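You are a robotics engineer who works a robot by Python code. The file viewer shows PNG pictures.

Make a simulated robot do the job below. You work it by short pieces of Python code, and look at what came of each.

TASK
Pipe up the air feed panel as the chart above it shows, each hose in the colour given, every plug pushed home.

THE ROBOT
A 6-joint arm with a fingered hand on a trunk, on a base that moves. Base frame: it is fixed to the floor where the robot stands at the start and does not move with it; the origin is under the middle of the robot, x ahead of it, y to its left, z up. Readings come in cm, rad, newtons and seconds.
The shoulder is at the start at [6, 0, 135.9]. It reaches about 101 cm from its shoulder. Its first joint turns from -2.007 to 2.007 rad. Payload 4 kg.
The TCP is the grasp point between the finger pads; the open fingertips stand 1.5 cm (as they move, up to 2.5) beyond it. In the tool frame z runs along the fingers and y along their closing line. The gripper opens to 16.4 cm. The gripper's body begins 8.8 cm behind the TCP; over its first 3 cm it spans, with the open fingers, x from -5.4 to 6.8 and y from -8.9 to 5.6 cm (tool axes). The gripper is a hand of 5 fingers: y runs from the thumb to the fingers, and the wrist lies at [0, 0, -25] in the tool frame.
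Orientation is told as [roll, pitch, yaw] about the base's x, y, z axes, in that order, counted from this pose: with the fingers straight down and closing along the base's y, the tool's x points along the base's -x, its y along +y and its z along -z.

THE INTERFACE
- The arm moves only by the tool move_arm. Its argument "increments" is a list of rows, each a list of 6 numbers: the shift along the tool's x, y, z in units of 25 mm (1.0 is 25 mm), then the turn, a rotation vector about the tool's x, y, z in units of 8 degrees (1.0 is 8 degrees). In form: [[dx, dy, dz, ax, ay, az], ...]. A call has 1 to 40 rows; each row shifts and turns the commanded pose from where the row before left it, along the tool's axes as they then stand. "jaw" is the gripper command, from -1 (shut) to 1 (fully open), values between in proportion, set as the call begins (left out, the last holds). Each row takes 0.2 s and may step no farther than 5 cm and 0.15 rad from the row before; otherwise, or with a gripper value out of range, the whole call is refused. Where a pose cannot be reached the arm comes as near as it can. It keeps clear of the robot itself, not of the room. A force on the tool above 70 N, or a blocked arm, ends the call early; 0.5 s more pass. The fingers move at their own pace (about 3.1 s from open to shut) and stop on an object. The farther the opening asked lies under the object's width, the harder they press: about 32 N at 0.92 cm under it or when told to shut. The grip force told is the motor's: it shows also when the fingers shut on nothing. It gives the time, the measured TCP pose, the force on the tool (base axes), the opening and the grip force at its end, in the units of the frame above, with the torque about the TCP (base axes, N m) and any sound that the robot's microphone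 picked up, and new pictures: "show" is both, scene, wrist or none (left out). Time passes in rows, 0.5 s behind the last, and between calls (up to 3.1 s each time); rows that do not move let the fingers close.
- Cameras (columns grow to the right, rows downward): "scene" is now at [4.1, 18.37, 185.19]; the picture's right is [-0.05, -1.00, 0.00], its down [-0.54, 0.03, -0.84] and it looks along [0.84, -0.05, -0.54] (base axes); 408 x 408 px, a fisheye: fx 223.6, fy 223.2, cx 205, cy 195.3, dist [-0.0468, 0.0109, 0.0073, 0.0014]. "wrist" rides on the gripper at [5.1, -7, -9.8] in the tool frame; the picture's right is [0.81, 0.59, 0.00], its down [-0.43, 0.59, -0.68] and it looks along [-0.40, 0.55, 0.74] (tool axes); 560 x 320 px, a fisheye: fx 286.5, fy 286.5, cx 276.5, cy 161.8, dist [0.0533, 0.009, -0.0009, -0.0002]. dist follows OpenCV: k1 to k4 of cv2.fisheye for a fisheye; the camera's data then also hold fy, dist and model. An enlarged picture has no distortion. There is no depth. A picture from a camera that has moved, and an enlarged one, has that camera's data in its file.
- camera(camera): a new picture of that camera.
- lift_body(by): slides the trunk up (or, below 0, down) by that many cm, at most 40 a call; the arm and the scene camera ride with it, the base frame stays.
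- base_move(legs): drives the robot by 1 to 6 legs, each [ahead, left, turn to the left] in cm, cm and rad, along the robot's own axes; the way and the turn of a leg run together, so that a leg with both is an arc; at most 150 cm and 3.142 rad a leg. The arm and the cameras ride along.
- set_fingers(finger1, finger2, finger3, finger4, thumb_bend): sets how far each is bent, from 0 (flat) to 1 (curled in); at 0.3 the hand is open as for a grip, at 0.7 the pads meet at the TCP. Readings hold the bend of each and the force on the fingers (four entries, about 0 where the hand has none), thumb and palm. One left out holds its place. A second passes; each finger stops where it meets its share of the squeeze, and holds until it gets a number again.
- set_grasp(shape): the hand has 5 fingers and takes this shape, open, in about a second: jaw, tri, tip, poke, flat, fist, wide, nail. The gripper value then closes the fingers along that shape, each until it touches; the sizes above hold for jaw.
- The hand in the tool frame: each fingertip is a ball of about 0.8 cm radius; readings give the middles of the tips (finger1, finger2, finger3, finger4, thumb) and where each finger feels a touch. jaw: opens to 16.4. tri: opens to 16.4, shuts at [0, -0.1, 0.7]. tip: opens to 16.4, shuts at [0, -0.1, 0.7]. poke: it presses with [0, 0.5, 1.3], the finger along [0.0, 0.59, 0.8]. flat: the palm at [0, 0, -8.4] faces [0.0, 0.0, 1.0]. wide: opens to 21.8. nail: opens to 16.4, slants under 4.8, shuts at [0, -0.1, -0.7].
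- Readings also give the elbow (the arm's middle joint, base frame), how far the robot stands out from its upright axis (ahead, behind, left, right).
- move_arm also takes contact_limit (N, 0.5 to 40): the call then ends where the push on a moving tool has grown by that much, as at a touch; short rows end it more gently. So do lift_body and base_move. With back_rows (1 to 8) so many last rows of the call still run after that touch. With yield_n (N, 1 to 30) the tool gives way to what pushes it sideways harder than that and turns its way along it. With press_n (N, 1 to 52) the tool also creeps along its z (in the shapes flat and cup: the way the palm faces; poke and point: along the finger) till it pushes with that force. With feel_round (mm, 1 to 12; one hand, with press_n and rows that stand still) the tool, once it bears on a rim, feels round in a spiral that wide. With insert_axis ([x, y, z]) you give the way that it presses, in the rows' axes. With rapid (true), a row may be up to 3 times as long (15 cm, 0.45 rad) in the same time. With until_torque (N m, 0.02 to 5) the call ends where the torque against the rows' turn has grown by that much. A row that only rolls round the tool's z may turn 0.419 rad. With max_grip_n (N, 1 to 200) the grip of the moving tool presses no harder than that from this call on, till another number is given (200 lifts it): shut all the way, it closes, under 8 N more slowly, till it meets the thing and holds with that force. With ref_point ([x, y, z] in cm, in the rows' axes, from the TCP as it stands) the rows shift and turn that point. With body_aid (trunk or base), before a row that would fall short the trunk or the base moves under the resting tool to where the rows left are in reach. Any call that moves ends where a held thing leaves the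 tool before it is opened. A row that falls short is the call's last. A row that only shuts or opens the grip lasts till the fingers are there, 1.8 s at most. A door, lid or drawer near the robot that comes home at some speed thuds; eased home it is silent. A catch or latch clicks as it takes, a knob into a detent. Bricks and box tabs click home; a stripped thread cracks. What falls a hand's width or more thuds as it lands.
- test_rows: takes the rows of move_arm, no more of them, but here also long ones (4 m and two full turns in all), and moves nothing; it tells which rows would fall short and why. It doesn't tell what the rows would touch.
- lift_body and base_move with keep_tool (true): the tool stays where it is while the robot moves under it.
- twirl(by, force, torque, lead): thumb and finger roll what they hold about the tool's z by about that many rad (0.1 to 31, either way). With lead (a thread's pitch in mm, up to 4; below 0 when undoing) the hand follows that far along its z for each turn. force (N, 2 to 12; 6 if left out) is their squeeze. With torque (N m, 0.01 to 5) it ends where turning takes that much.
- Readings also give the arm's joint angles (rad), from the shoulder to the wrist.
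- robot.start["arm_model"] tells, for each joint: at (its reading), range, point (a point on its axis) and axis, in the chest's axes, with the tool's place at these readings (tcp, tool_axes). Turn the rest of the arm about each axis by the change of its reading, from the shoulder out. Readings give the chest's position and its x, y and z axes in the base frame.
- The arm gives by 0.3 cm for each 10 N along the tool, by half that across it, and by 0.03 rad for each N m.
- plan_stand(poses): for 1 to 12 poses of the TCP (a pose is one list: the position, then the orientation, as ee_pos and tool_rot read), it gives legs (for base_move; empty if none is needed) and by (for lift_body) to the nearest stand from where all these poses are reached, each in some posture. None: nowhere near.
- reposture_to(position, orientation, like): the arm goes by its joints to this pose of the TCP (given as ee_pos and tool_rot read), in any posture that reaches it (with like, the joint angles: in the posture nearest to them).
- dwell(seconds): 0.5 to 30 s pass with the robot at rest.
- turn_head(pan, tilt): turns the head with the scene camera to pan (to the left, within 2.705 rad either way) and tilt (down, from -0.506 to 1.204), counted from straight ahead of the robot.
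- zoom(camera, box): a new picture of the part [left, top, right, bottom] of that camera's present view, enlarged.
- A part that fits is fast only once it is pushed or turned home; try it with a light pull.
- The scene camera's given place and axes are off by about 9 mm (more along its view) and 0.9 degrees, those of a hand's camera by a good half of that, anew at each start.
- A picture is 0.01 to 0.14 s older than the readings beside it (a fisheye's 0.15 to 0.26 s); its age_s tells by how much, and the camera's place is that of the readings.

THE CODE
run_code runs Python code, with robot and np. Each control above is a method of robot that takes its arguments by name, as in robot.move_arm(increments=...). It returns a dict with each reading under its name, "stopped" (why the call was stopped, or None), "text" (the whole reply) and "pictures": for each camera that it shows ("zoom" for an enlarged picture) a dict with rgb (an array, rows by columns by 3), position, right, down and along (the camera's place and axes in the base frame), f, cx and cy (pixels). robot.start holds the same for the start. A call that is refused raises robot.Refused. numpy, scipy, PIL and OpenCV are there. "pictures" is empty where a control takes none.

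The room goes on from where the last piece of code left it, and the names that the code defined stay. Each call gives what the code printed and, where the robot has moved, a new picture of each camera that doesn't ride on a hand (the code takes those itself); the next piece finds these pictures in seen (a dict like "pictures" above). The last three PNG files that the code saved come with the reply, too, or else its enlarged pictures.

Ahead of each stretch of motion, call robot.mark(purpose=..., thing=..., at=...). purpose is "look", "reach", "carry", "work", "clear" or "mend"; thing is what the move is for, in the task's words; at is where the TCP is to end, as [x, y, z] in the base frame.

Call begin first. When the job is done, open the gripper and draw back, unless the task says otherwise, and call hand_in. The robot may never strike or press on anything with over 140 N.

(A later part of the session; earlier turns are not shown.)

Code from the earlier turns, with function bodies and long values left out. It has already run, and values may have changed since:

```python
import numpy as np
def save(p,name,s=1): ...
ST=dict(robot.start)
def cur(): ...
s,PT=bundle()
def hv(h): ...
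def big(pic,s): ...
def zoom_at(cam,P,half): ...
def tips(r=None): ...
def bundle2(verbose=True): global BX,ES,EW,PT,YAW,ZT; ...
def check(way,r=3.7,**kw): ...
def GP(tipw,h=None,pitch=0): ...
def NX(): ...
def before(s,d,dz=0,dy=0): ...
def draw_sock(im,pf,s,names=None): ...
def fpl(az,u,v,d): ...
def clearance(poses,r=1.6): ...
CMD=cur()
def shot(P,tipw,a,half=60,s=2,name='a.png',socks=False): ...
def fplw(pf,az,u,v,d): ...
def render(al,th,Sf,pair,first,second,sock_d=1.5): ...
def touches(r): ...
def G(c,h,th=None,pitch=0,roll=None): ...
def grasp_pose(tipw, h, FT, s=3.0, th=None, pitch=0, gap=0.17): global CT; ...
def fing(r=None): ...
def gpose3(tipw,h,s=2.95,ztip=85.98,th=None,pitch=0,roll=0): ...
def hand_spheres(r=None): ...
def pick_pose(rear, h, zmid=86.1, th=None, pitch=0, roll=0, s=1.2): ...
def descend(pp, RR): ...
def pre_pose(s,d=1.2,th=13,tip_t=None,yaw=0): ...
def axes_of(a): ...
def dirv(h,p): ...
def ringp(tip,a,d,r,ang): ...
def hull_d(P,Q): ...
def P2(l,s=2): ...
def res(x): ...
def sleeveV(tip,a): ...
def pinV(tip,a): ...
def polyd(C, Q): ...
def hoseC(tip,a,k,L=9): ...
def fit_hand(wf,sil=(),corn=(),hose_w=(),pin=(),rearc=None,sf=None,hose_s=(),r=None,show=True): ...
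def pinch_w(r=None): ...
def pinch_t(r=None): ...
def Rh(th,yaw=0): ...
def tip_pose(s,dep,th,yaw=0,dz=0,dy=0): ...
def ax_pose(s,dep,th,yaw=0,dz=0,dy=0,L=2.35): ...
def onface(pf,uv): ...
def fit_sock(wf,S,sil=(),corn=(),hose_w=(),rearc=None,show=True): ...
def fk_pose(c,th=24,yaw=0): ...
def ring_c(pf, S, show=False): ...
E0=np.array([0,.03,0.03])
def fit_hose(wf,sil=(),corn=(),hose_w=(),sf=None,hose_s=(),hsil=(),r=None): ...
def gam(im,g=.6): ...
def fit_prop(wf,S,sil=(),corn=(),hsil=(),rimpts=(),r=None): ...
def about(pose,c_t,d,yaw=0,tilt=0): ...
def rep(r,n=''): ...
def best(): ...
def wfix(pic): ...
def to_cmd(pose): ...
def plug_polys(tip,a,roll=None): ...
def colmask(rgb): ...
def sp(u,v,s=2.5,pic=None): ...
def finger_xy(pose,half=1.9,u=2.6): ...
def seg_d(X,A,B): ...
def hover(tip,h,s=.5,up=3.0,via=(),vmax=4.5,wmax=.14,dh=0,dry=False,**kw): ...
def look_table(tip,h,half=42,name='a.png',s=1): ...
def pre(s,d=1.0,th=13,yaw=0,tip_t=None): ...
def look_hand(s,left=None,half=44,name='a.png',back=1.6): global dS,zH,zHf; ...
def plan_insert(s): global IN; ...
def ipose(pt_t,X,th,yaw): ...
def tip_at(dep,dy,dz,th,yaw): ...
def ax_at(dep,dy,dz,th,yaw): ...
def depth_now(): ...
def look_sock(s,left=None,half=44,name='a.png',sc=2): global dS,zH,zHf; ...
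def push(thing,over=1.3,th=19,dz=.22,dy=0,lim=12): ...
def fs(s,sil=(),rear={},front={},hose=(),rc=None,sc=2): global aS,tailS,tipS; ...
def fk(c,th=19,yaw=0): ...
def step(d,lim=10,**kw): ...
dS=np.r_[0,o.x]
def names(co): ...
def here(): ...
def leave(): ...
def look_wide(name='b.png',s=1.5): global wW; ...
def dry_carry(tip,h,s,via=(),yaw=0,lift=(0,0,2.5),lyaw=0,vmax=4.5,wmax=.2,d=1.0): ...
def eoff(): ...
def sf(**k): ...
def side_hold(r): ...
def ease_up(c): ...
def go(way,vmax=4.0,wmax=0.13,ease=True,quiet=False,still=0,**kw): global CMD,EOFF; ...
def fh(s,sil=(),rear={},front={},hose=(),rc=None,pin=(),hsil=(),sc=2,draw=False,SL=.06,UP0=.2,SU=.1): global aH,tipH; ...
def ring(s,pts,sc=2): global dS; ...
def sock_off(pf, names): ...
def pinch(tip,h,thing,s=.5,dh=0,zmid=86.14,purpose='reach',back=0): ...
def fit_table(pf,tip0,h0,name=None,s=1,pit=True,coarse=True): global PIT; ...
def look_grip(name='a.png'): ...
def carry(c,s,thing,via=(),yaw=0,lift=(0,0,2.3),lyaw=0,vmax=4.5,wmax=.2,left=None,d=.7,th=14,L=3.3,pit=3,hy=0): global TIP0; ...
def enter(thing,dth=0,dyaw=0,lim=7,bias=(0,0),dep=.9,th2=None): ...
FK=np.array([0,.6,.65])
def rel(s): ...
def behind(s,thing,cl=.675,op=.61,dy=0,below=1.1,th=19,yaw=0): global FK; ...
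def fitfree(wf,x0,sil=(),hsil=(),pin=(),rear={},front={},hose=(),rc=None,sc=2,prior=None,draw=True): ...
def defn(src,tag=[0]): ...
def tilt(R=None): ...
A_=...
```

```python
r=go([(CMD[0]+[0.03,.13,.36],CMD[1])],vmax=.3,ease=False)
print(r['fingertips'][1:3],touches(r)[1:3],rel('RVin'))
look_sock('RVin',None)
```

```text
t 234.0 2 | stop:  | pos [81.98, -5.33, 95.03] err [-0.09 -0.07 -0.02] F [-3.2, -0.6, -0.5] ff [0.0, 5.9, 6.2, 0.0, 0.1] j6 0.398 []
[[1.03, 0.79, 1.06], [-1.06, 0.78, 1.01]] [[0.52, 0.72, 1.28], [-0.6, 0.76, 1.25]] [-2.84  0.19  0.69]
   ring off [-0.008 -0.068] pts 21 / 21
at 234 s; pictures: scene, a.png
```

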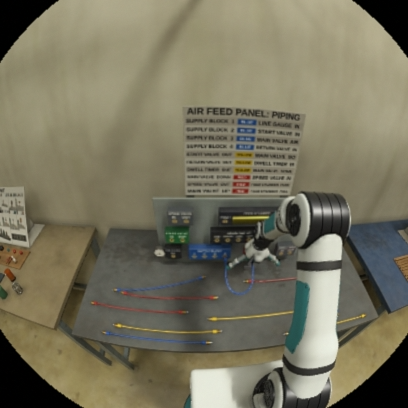

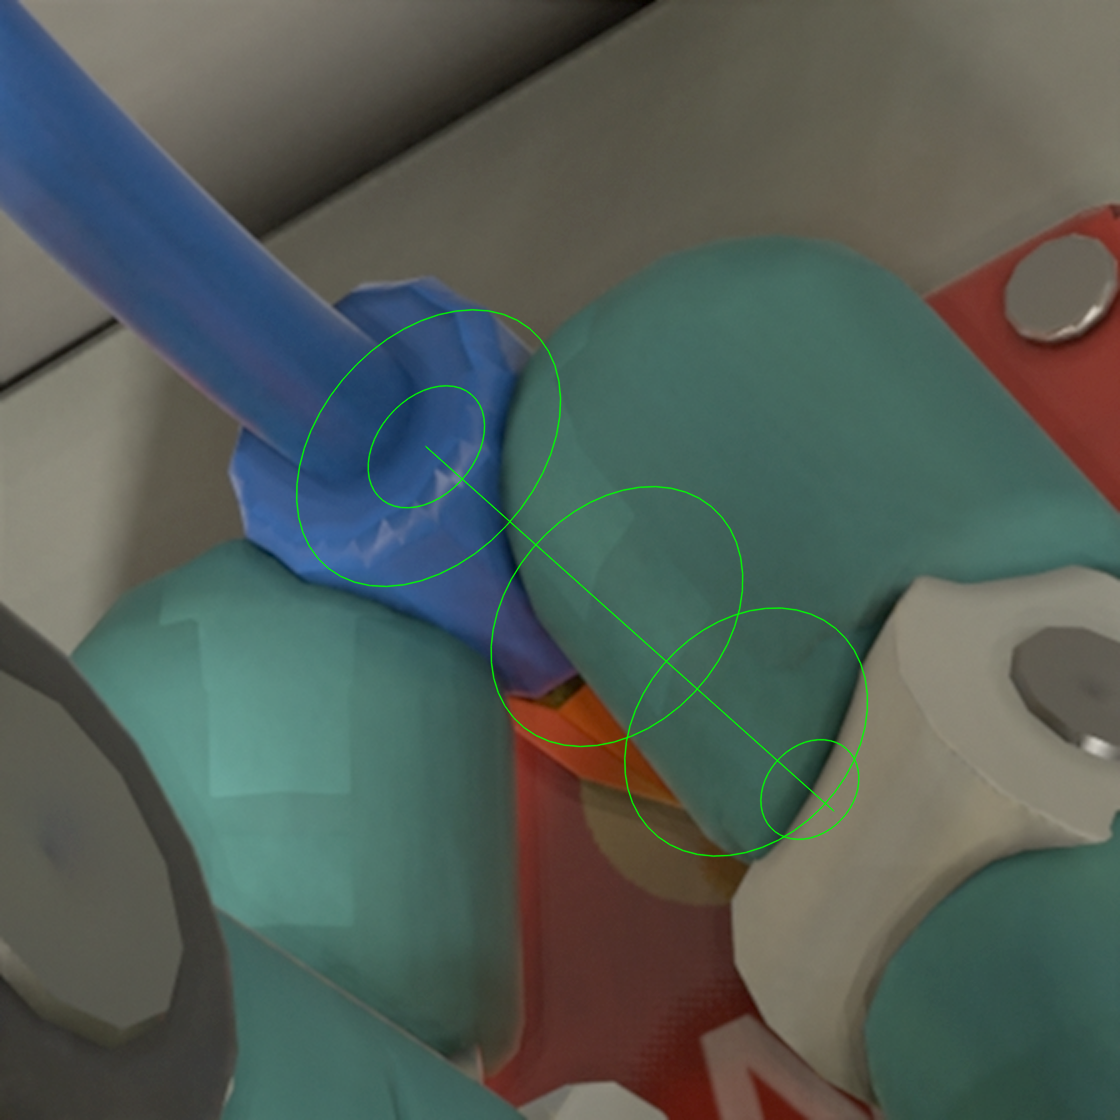

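```python
A_=dict(sil=[(230,473),(243,532),(243,428),(368,285),(432,278),(487,308),(535,350)],rear={1:(556,712)},front={2:(580,778)},hose=[(20,115),(165,262),(310,385)],rc=(345,400))
ring('RVin',[(581,785),(592,830),(632,875),(690,902),(728,905)])
o=fs('RVin',**A_)
b=fh('RVin',**A_,hsil=[(520,735),(550,758),(630,791),(675,805)],draw=True)
print(ST['text'])
```

```text
ring [ 0.01 -0.07] max 1.9
depth 0.29 dy 0.02 dz 0.05 head -1.3 pitch -3.6 sd [0.085 0.034 0.046 0.671 1.121] rms 0.73
tail rel [-3.68  0.1   0.28]
tip-socket [0.27 0.01 0.04] head -0.3 pitch -4.1 roll 0.72 sd [0.07 0.04 0.05 0.43 0.75] rms 0.49 max 1.1 pinch 3.14 lat -0.00 up 0.34 (0.35)
clock: 234.0
ee_pos: [81.98, -5.33, 95.03]
tool_rot: [0.295, -0.001, -1.567]
wrist_force: [-3.2, -0.6, -0.5]
torque: [-0.01, 0.04, 0.01]
grip_width: 11.74
gripper_force: 5.5
shape: fingers
bend: [0.0, 0.65, 0.66, 0.02, 1.0]
finger forces: [0.0, 5.9, 6.2, 0.0, 0.1, 0.0]
fingertips: [[11.22, -3.58, -1.12], [1.03, 0.79, 1.06], [-1.06, 0.78, 1.01], [-11.15, -3.66, -1.1], [0.05, 2.9, -4.05]]
touch: [-, [0.52, 0.72, 1.28], [-0.6, 0.76, 1.25], -, -]
joint angles: [0.106, 0.681, 0.0, 1.77, 0.08, 0.398, -0.175]
elbow: [45.95, -2.52, 148.06]
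joints allow a turn about the tool's z of: [3.142, -2.793]
trunk travel left (down, up): [-75.7, 23.3]
robot x, y, heading: [14.47, 0.01, 0.008]
stands out: [70.6, 33.2, 30.8, 30.8]
chest position: [15.11, 0.06, 122.93]
chest axes: [[1.0, 0.0045, -0.0015], [-0.0045, 1.0, -0.0006], [0.0015, 0.0006, 1.0]]
head pan, tilt: [-0.052, 0.572]
at 234 s; pictures: b.png
```

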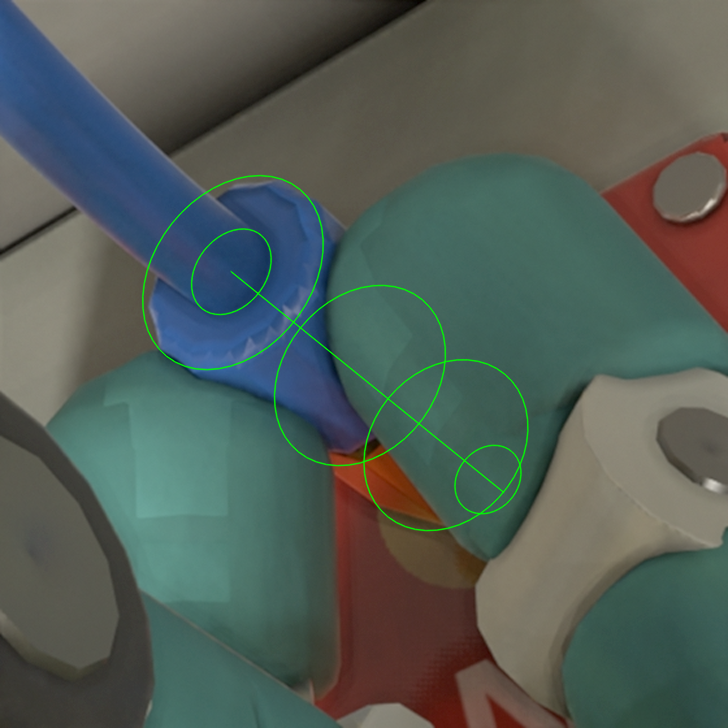

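```python
def st(s): print('   tips',ST['fingertips'][1:3],'touch',(touches(ST) or [0]*3)[1:3],'bend',ST['bend'][1:3],'rel',rel(s),'tcp %.2f'%((cur()[0]-PT[s])@NX()),'th %.1f'%tilt())
r=sf(finger2=.74,finger3=.74);st('RVin')
if side_hold(r):
    r=go([about(CMD,pinch_t(),.85*NX()+[0,-.05,-.05],0,-2.5)],vmax=.3,wmax=.05,ease=False,contact_limit=12);st('RVin')
look_sock('RVin',None)
```

```text
t 234.9 fingers | stop:  | pos [82.03, -5.46, 95.12] err [-0.04 -0.2   0.07] F [-0.1, 0.2, -0.8] ff [0.0, 4.1, 4.6, 0.0, 0.0] j6 0.396 []
   tips [[1.27, 0.77, 1.07], [-0.97, 0.71, 0.77]] touch [[0.71, 0.67, 1.12], [-0.51, 0.66, 1.31]] bend [0.65, 0.68] rel [-2.86  0.14  0.79] tcp -3.84 th 16.9
t 235.8 3 | stop:  | pos [82.68, -5.3, 95.07] err [-0.21  0.04  0.11] F [-5.3, 0.6, 0.4] ff [0.0, 5.6, 6.1, 0.1, 0.0] j6 0.347 []
   tips [[1.21, 0.46, 0.81], [-0.93, 0.3, 0.58]] touch [[0.77, 0.39, 1.0], [-0.53, 0.26, 1.28]] bend [0.67, 0.7] rel [-2.6   0.29  0.87] tcp -3.19 th 19.2
   ring off [0.144 0.142] pts 20 / 20
at 236 s; pictures: scene, a.png
```

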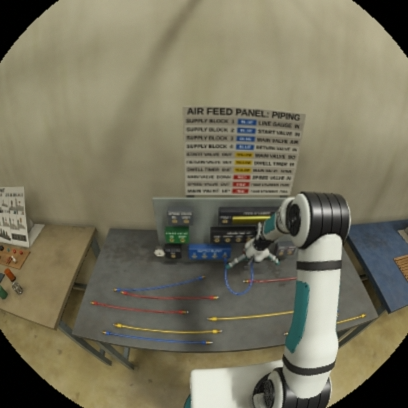

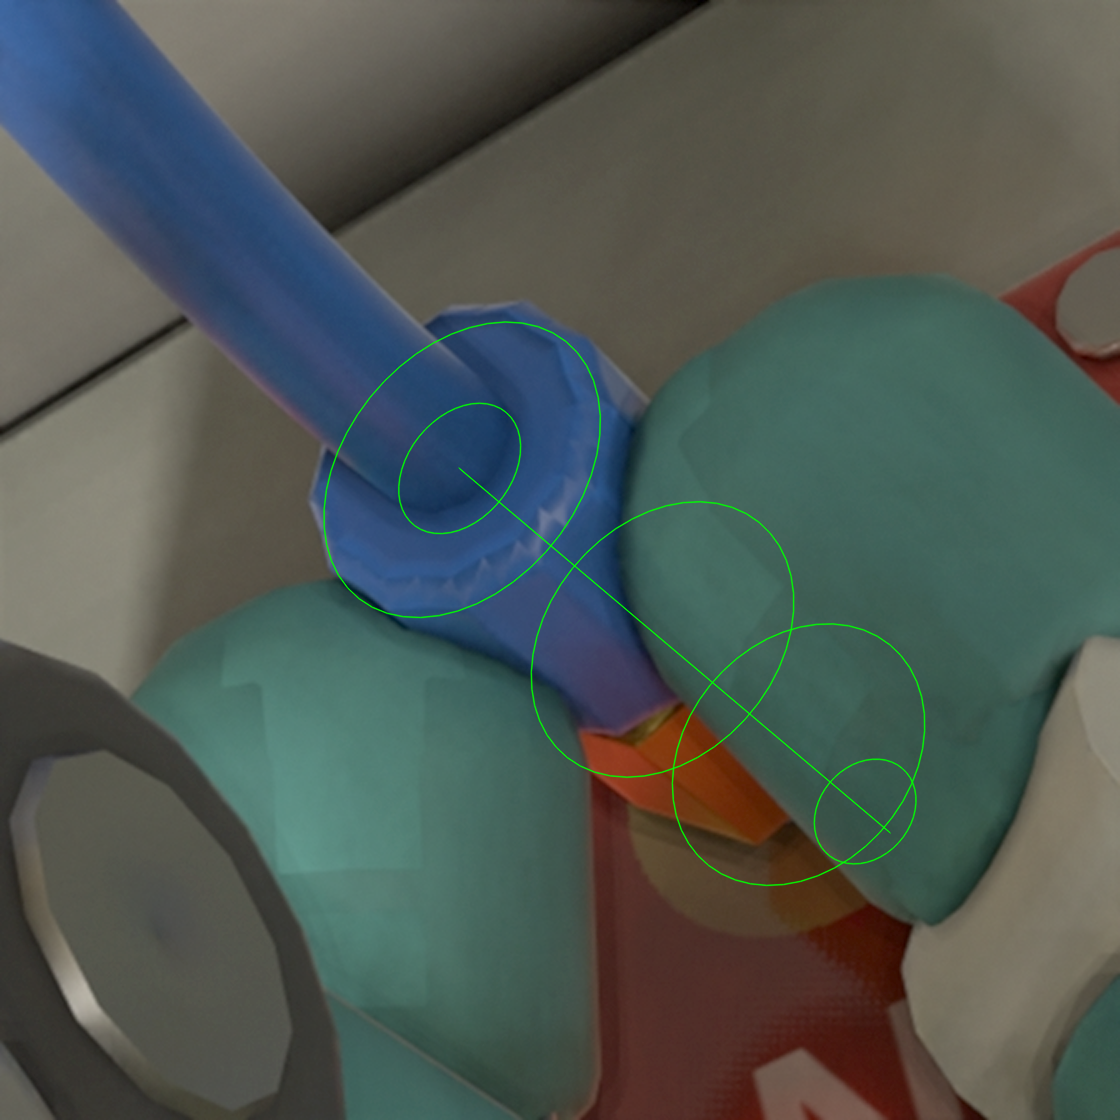

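```python
A_=dict(sil=[(310,505),(328,570),(324,447),(458,306),(525,302),(587,338),(648,402)],rear={1:(636,748)},front={1:(758,843),2:(640,808)},hose=[(45,50),(210,225),(385,395)],rc=(435,440))
ring('RVin',[(629,815),(640,865),(680,912),(750,937),(810,930),(860,907)])
o=fs('RVin',**A_)
b=fh('RVin',**A_,draw=True)
```

```text
ring [0.15 0.15] max 0.8
depth 0.43 dy 0.01 dz -0.00 head -4.8 pitch -5.6 sd [0.087 0.03  0.041 0.577 0.912] rms 0.48
tail rel [-3.52  0.31  0.35]
tip-socket [ 0.68 -0.14 -0.19] head -3.1 pitch -4.5 roll 0.74 sd [0.08 0.04 0.05 0.45 0.73] rms 0.39 max 0.9 pinch 3.35 lat -0.03 up 0.59 (0.59)
at 236 s; pictures: b.png
```

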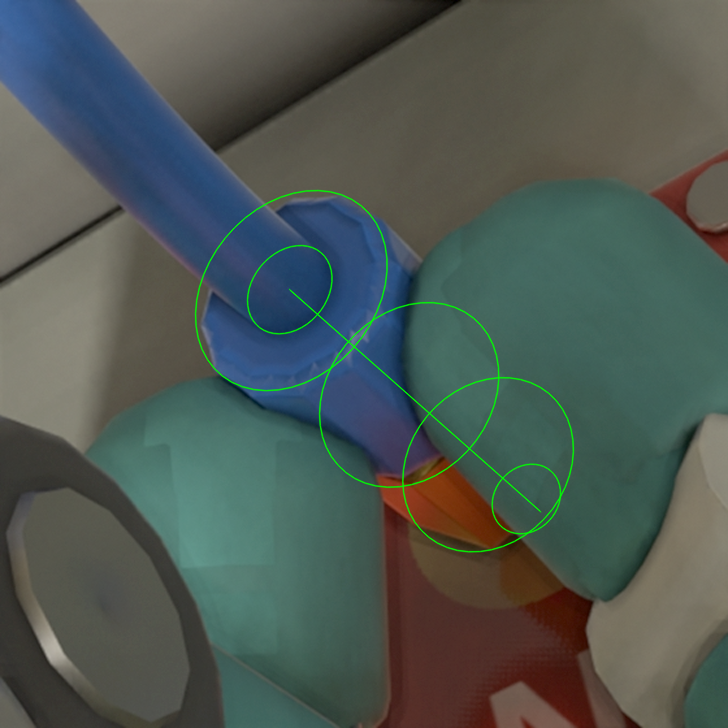

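```python
r=go([(CMD[0]+[.2,-.24,-.3],CMD[1])],vmax=.2,ease=False,contact_limit=8);st('RVin')
look_sock('RVin',None)
```

```text
t 236.9 3 | stop:  | pos [83.04, -5.43, 94.71] err [-0.05  0.15  0.05] F [-5.5, 0.0, 0.1] ff [0.0, 5.6, 6.0, 0.0, 0.0] j6 0.344 []
   tips [[1.27, 0.41, 0.77], [-0.87, 0.26, 0.59]] touch [[0.7, 0.25, 1.05], [-0.51, 0.34, 1.34]] bend [0.68, 0.71] rel [-2.29  0.07  0.3 ] tcp -2.83 th 19.3
   ring off [0.065 0.036] pts 13 / 15
at 237 s; pictures: scene, a.png
```

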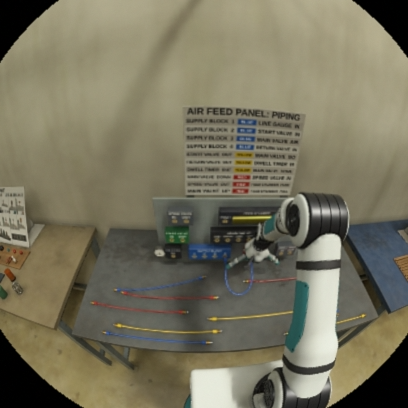

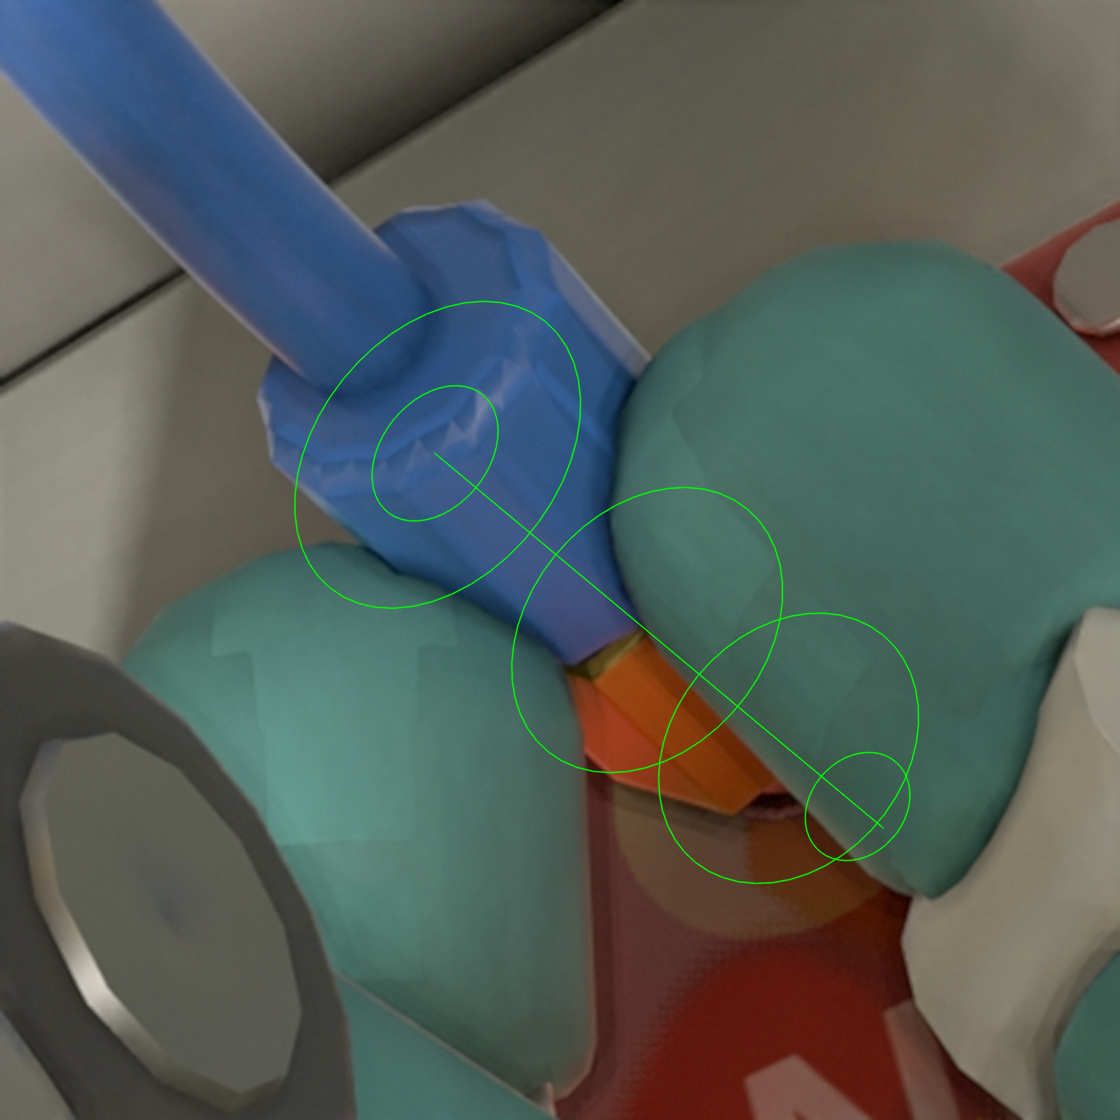

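```python
A_=dict(sil=[(258,398),(272,460),(272,358),(405,212),(482,201),(543,234),(648,358),(350,530)],rear={1:(592,680)},front={1:(732,816),2:(612,778)},hose=[(65,35),(200,180),(335,315)],rc=(375,345))
ring('RVin',[(613,800),(628,865),(680,917),(750,937),(815,928),(875,892)])
o=fs('RVin',**A_)
b=fh('RVin',**A_,draw=True)
z=zoom_at('wrist',PT['RVin']-.3*NX(),18);save(gam(big(z,1.6),.55),'c.png')
```

```text
ring [0.08 0.05] max 1.0
depth 0.41 dy 0.04 dz -0.04 head -3.9 pitch 0.6 sd [0.071 0.029 0.042 0.561 0.975] rms 1.24
tail rel [-3.57  0.28 -0.08]
tip-socket [ 0.61 -0.11 -0.16] head -3.0 pitch 2.0 roll 0.75 sd [0.07 0.04 0.05 0.52 0.91] rms 1.17 max 3.9 pinch 2.88 lat -0.06 up 0.66 (0.60)
at 237 s; pictures: b.png, c.png
```

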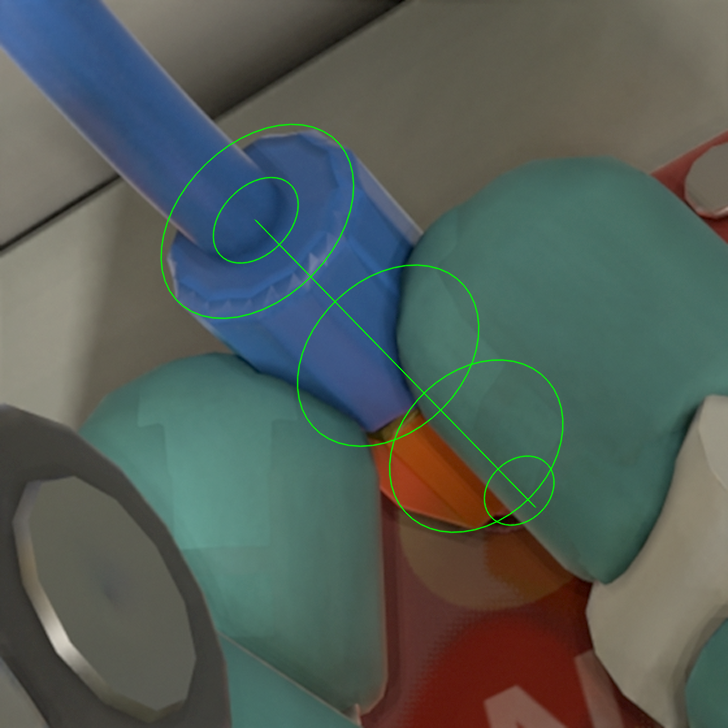

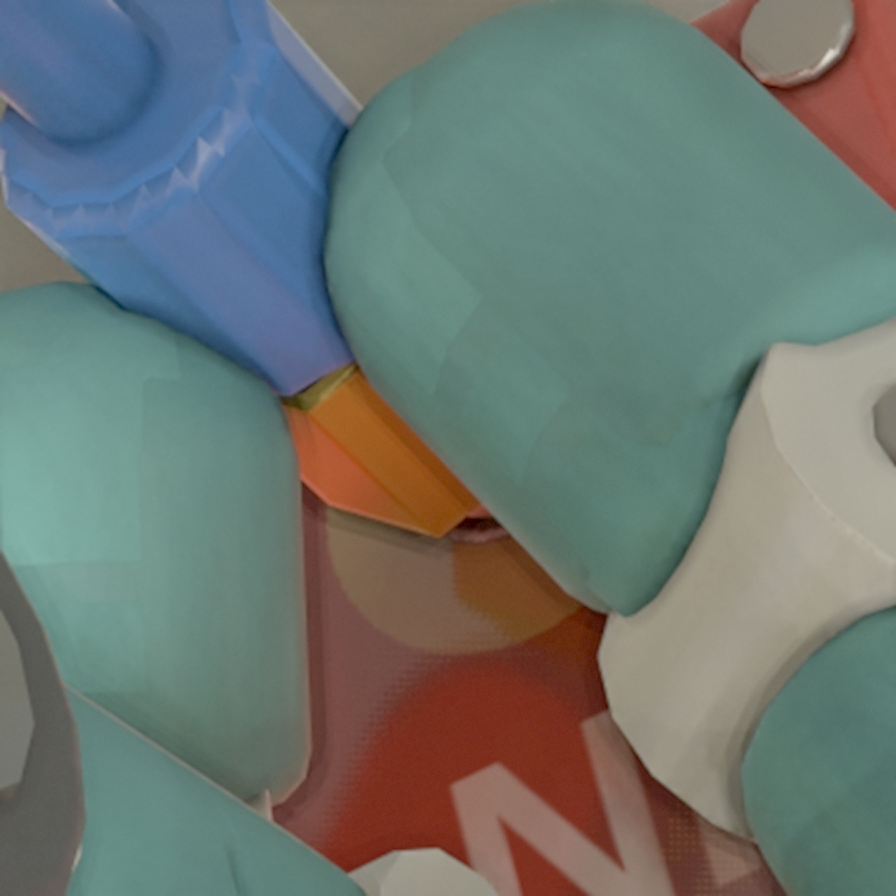

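```python
r=go([(CMD[0]+[-.9,.0,0],CMD[1])],vmax=.3,ease=False,still=1);st('RVin')
look_sock('RVin',None)
```

```text
t 238.1 5 | stop:  | pos [82.31, -5.5, 94.67] err [0.12 0.08 0.01] F [1.7, -0.4, -0.3] ff [0.1, 4.6, 4.7, 0.0, 0.0] j6 0.325 []
   tips [[1.24, 0.88, 1.06], [-0.85, 0.69, 0.76]] touch [[0.62, 0.78, 1.18], [-0.52, 0.8, 1.48]] bend [0.65, 0.68] rel [-2.51  0.07  0.29] tcp -3.56 th 19.6
   ring off [-0.144 -0.239] pts 23 / 23
at 238 s; pictures: scene, a.png
```

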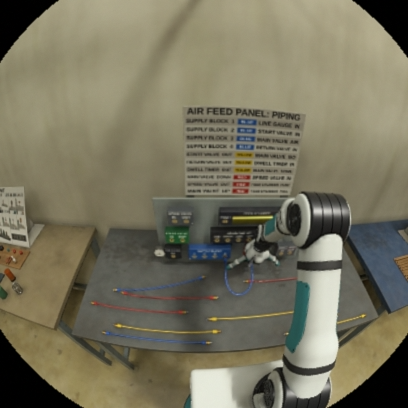

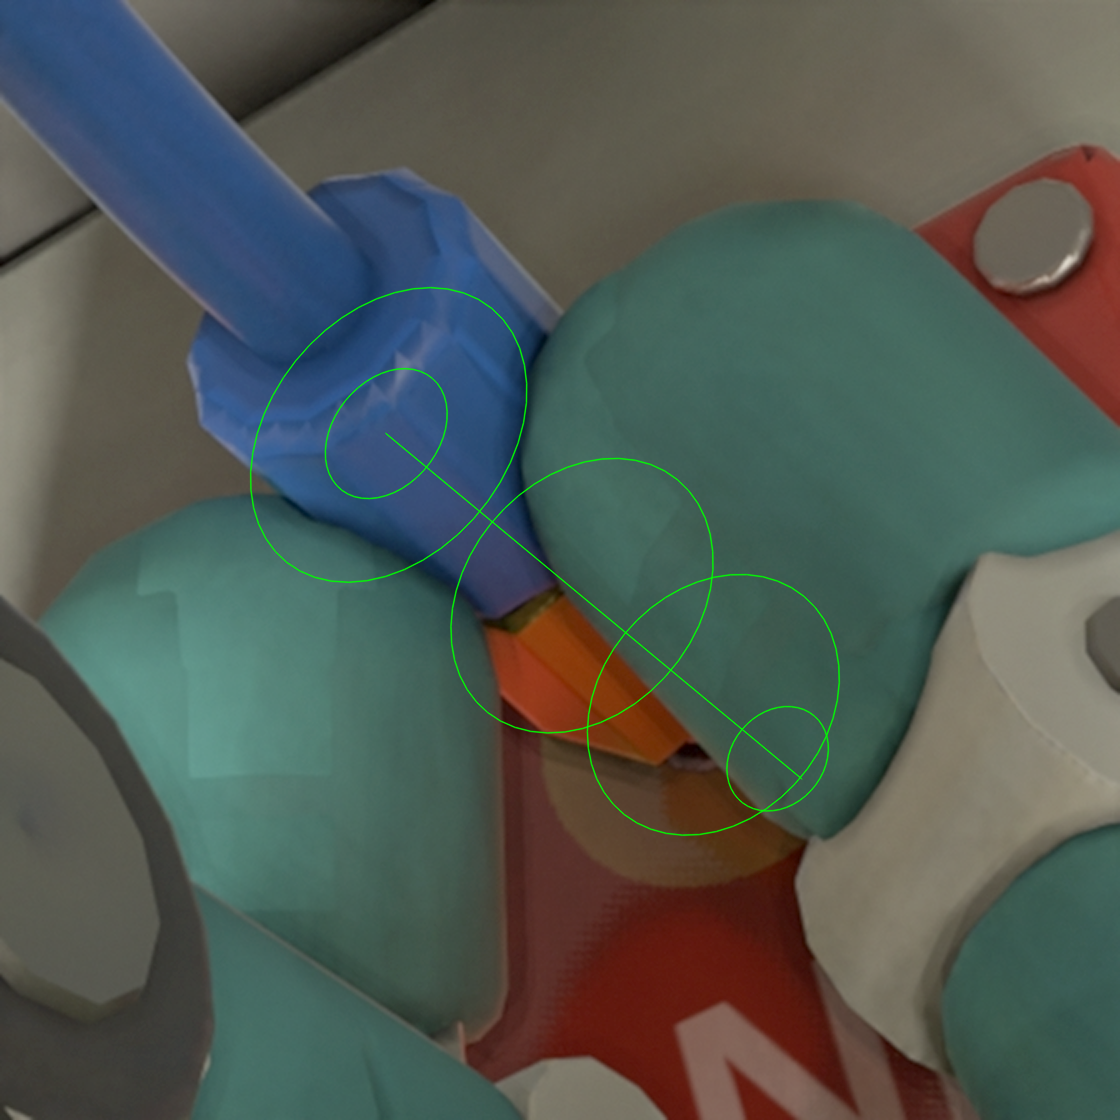

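```python
robot.mark(purpose='work',thing='blue hose plug home into RETURN VALVE IN',at=[float(x) for x in CMD[0]+[-2.3,0,0]])
r=sf(finger2=.622,finger3=.622);st('RVin')
look_sock('RVin',None,half=52,name='b.png',sc=1.3)
p0,R_=CMD
r=go([(p0+[-.7,0,.55],R_),(p0+[-2.2,.15,.45],Rh(19,0))],vmax=1.2,ease=False);st('RVin')
look_sock('RVin',None,half=52)
```

```text
t 239.4 fingers | stop:  | pos [82.1, -5.48, 94.52] err [-0.09  0.1  -0.14] F [-4.5, 0.4, -1.3] ff [0.0, 0.0, 5.0, 0.1, 0.0] j6 0.321 []
   tips [[1.45, 1.89, 0.73], [-1.38, 1.89, 0.69]] touch [None, [-3.08, 4.9, -2.43]] bend [0.62, 0.63] rel [-1.75  0.15  0.99] tcp -3.77 th 19.5
   ring off [ 0.085 -0.188] pts 34 / 34
t 240.6 3 | stop:  | pos [80.06, -5.45, 95.18] err [ 0.07 -0.02  0.07] F [0.3, -0.9, 0.1] ff [0.0, 0.1, 0.0, 0.0, 0.1] j6 0.312 []
   tips [[1.45, 1.89, 0.73], [-1.43, 1.96, 0.72]] touch [0, 0] bend [0.62, 0.62] rel [-3.75 -0.13  1.57] tcp -5.81 th 18.7
   ring off [ 0.024 -0.004] pts 25 / 25
at 241 s; pictures: scene, b.png, a.png
```

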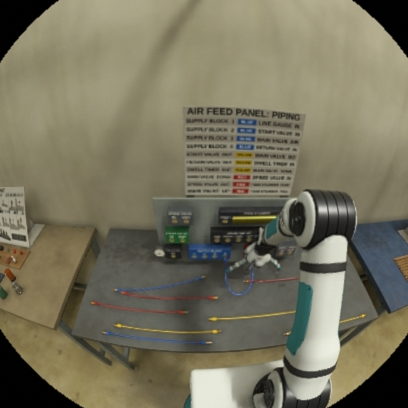

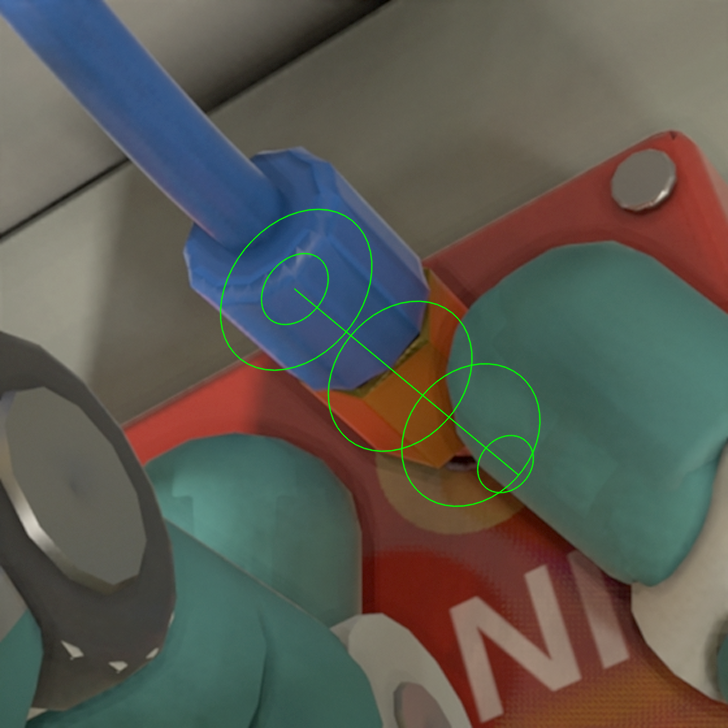

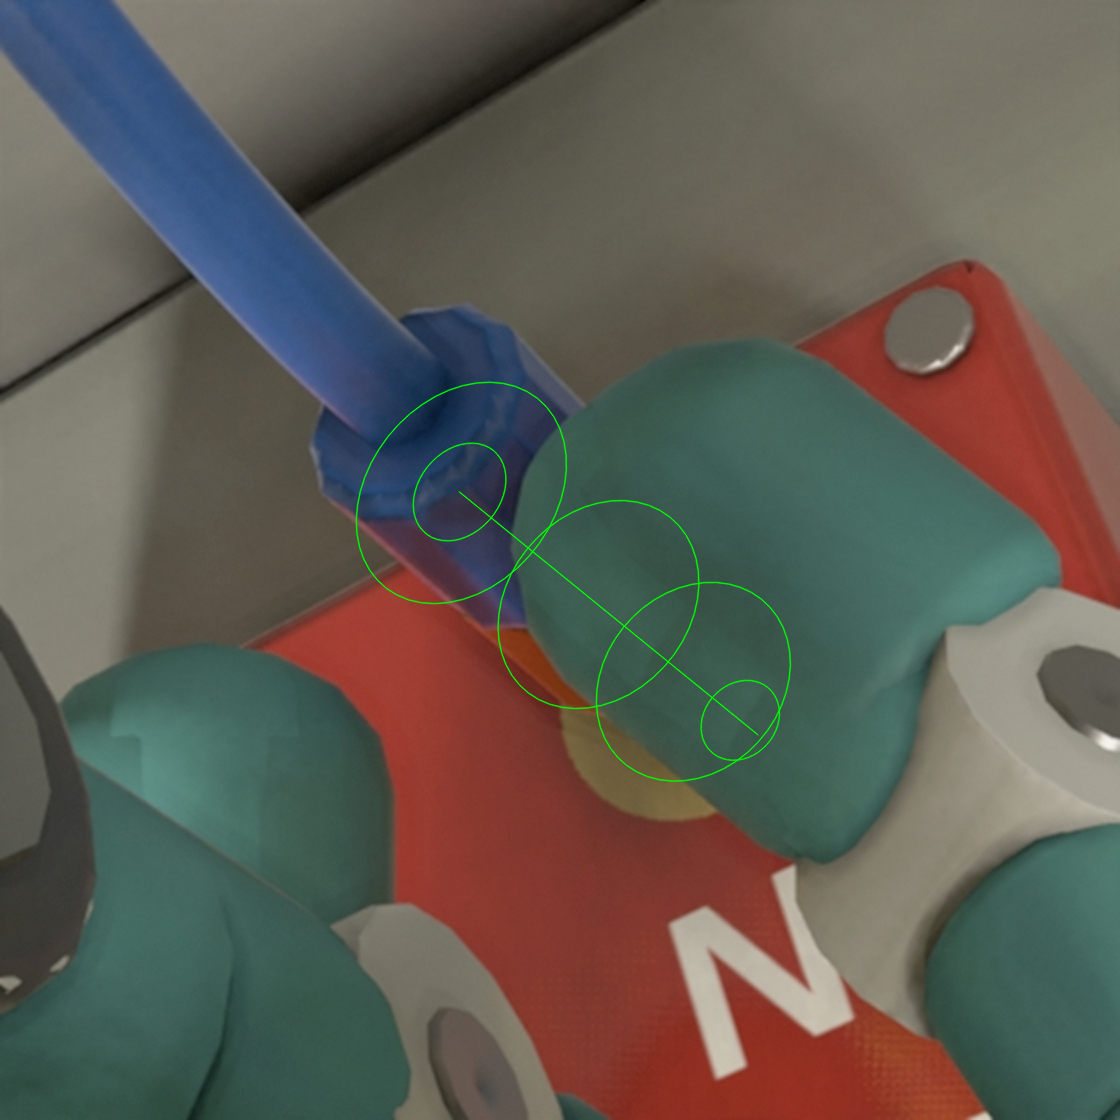

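```python
SDEP,DEP0=.08,.43
o=fs('RVin',sil=[(311,450),(322,495),(320,405),(412,315),(468,305),(513,330),(580,400),(400,562),(465,617)],hose=[(50,25),(210,210),(370,375)],rc=(410,410))
def astride(s,cl=.675,below=1.05,th=19,yaw=0,back=2.15):
    global FK
    FK=np.array([0,.6,.65])
    cf=tailS-back*aS;cf[2]=tailS[2]-1.2*aS[2]-below;cf[1]=(tailS-1.0*aS)[1]
    fin=fk(cf,th,yaw);d=fin[0]-CMD[0];print('   move',np.round(d,2))
    r=go([(CMD[0]+d*[1,1,.3],fin[1]),fin],vmax=1.5,ease=False)
    if r['stopped']: return r
    r=sf(finger2=cl,finger3=cl);st(s);return r
r=astride('RVin')
look_sock('RVin',None,half=52)
```

```text
depth 0.37 dy 0.04 dz -0.03 head -2.2 pitch 3.2 sd [0.071 0.04  0.055 0.879 1.651] rms 0.51
tail rel [-3.6   0.18 -0.23]
   move [-0.72  0.26 -2.38]
t 241.6 2 | stop:  | pos [79.3, -5.29, 92.77] err [ 0.03 -0.13  0.04] F [-0.4, 0.3, -0.4] ff [0.1, 0.0, 0.1, 0.0, 0.0] j6 0.255 []
t 242.4 fingers | stop:  | pos [79.35, -5.28, 92.77] err [ 0.08 -0.12  0.04] F [1.1, -0.2, 0.3] ff [0.0, 0.0, 0.0, 0.1, 0.0] j6 0.257 []
   tips [[0.96, 1.29, 0.61], [-0.9, 1.12, 0.65]] touch [0, 0] bend [0.66, 0.66] rel [-5.17  0.14 -1.17] tcp -6.52 th 18.7
   ring off [-0.1   -0.039] pts 27 / 31
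at 242 s; pictures: scene, a.png
```

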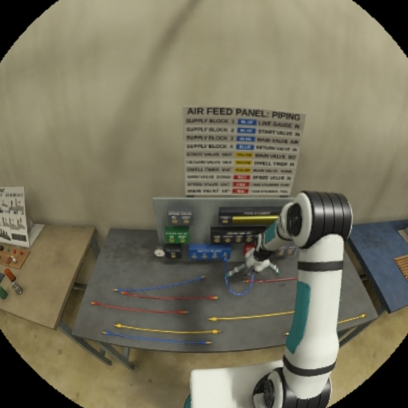

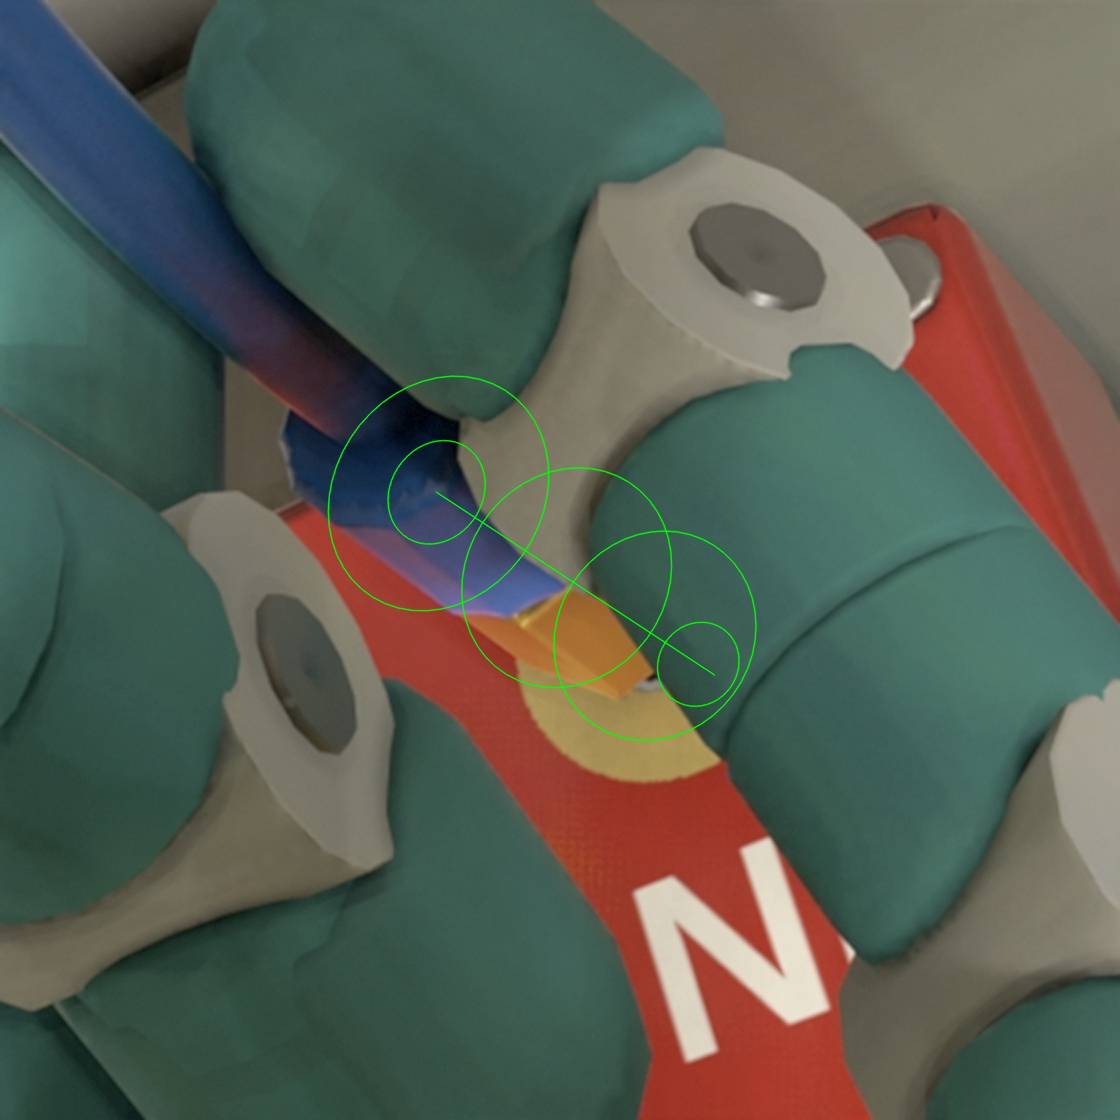

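```python
def tcp_at(s,x,dy=0,dz=-.5,th=19,yaw=0):
    return PT[s]+x*NX()+[0,dy,dz]-E0,Rh(th,yaw)
def snapped(r): return 'snap' in r['text']
E0=cur()[0]-CMD[0]-dS*.6;print(E0)
robot.mark(purpose='work',thing='blue hose plug home into RETURN VALVE IN',at=[float(x) for x in tcp_at('RVin',-3.4)[0]])
r=go([tcp_at('RVin',-5.4,.05,-.58),tcp_at('RVin',-4.3,0,-.52)],vmax=.45,ease=False,contact_limit=12);st('RVin')
look_sock('RVin',None,half=44,sc=1.5)
```

```text
[ 0.083 -0.058  0.061]
t 244.1 6 | stop:  | pos [81.47, -5.34, 93.13] err [-0.02 -0.06 -0.02] F [-3.5, 0.0, -0.1] ff [0.0, 3.1, 3.1, 0.0, 0.1] j6 0.307 []
   tips [[0.88, 1.33, 0.82], [-0.84, 1.71, 0.74]] touch [[0.7, 1.51, 0.05], [-0.38, 1.89, 0.4]] bend [0.66, 0.64] rel [-2.71  0.19 -0.82] tcp -4.40 th 18.7
   ring off [ 0.039 -0.035] pts 30 / 30
at 244 s; pictures: scene, a.png
```

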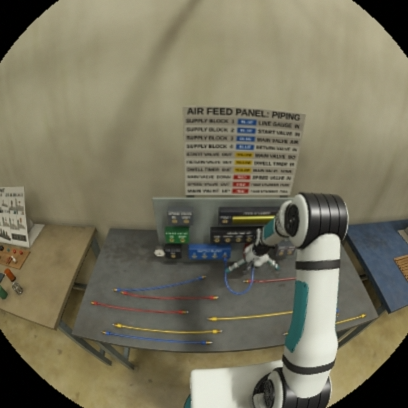

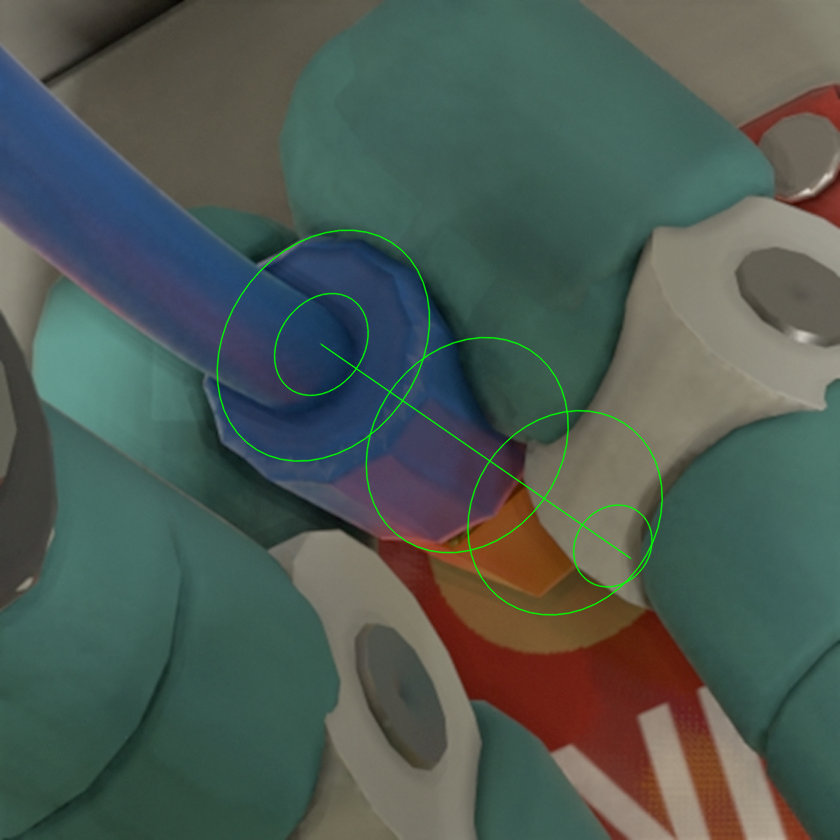

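```python
r=go([(CMD[0]+[-1.65,0,-.25],CMD[1])],vmax=.6,ease=False);st('RVin')
look_sock('RVin',None,half=44,sc=1.5)
```

```text
t 245.3 3 | stop:  | pos [79.92, -5.33, 92.96] err [ 0.08 -0.05  0.06] F [1.1, -0.2, -0.3] ff [0.1, 0.0, 0.0, 0.0, 0.0] j6 0.272 []
   tips [[0.8, 1.07, 0.62], [-0.83, 1.15, 0.62]] touch [0, 0] bend [0.68, 0.67] rel [-4.7   0.03 -0.97] tcp -5.95 th 18.8
   ring off [-0.107  0.043] pts 17 / 17
at 245 s; pictures: scene, a.png
```

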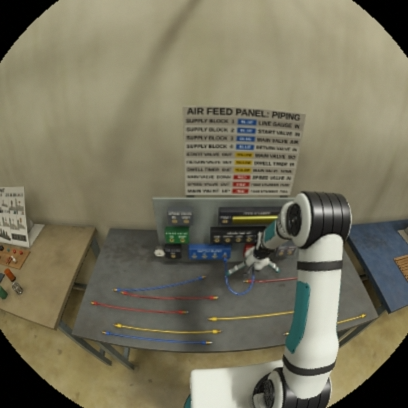

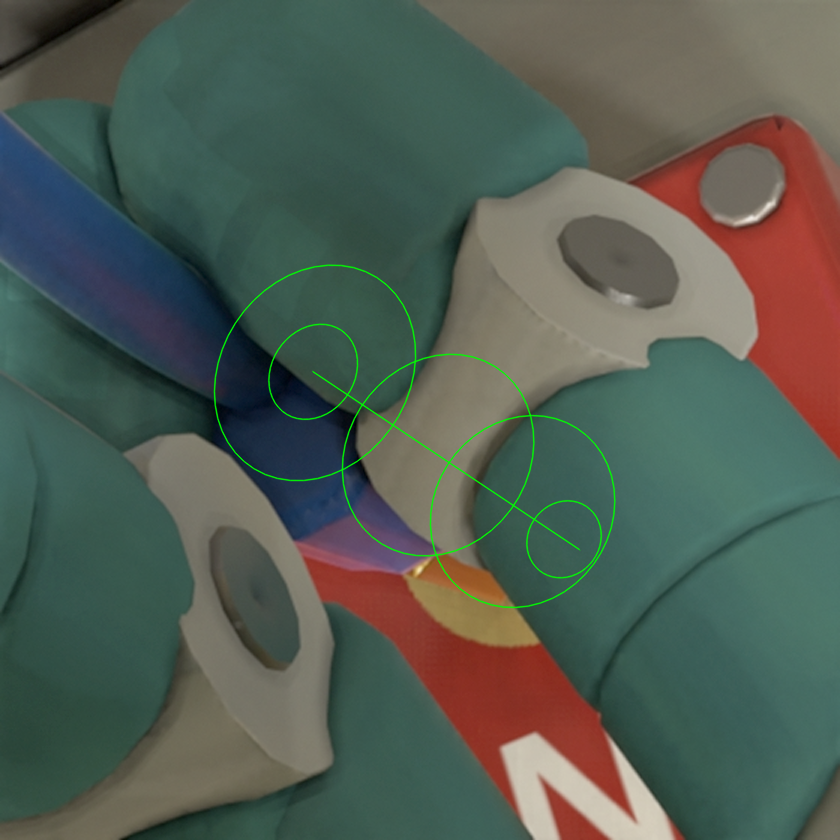

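```python
look_sock('RVin',None,half=44,sc=2)
im=gam(big(zH,2),.5);save(im,'a.png')
z=zoom_at('scene',PT['RVin']-9*NX()+[0,0,-1],22);save(z,'b.png',2)
```

```text
ring off [-0.103  0.039] pts 18 / 18
at 245 s; pictures: a.png, b.png
```

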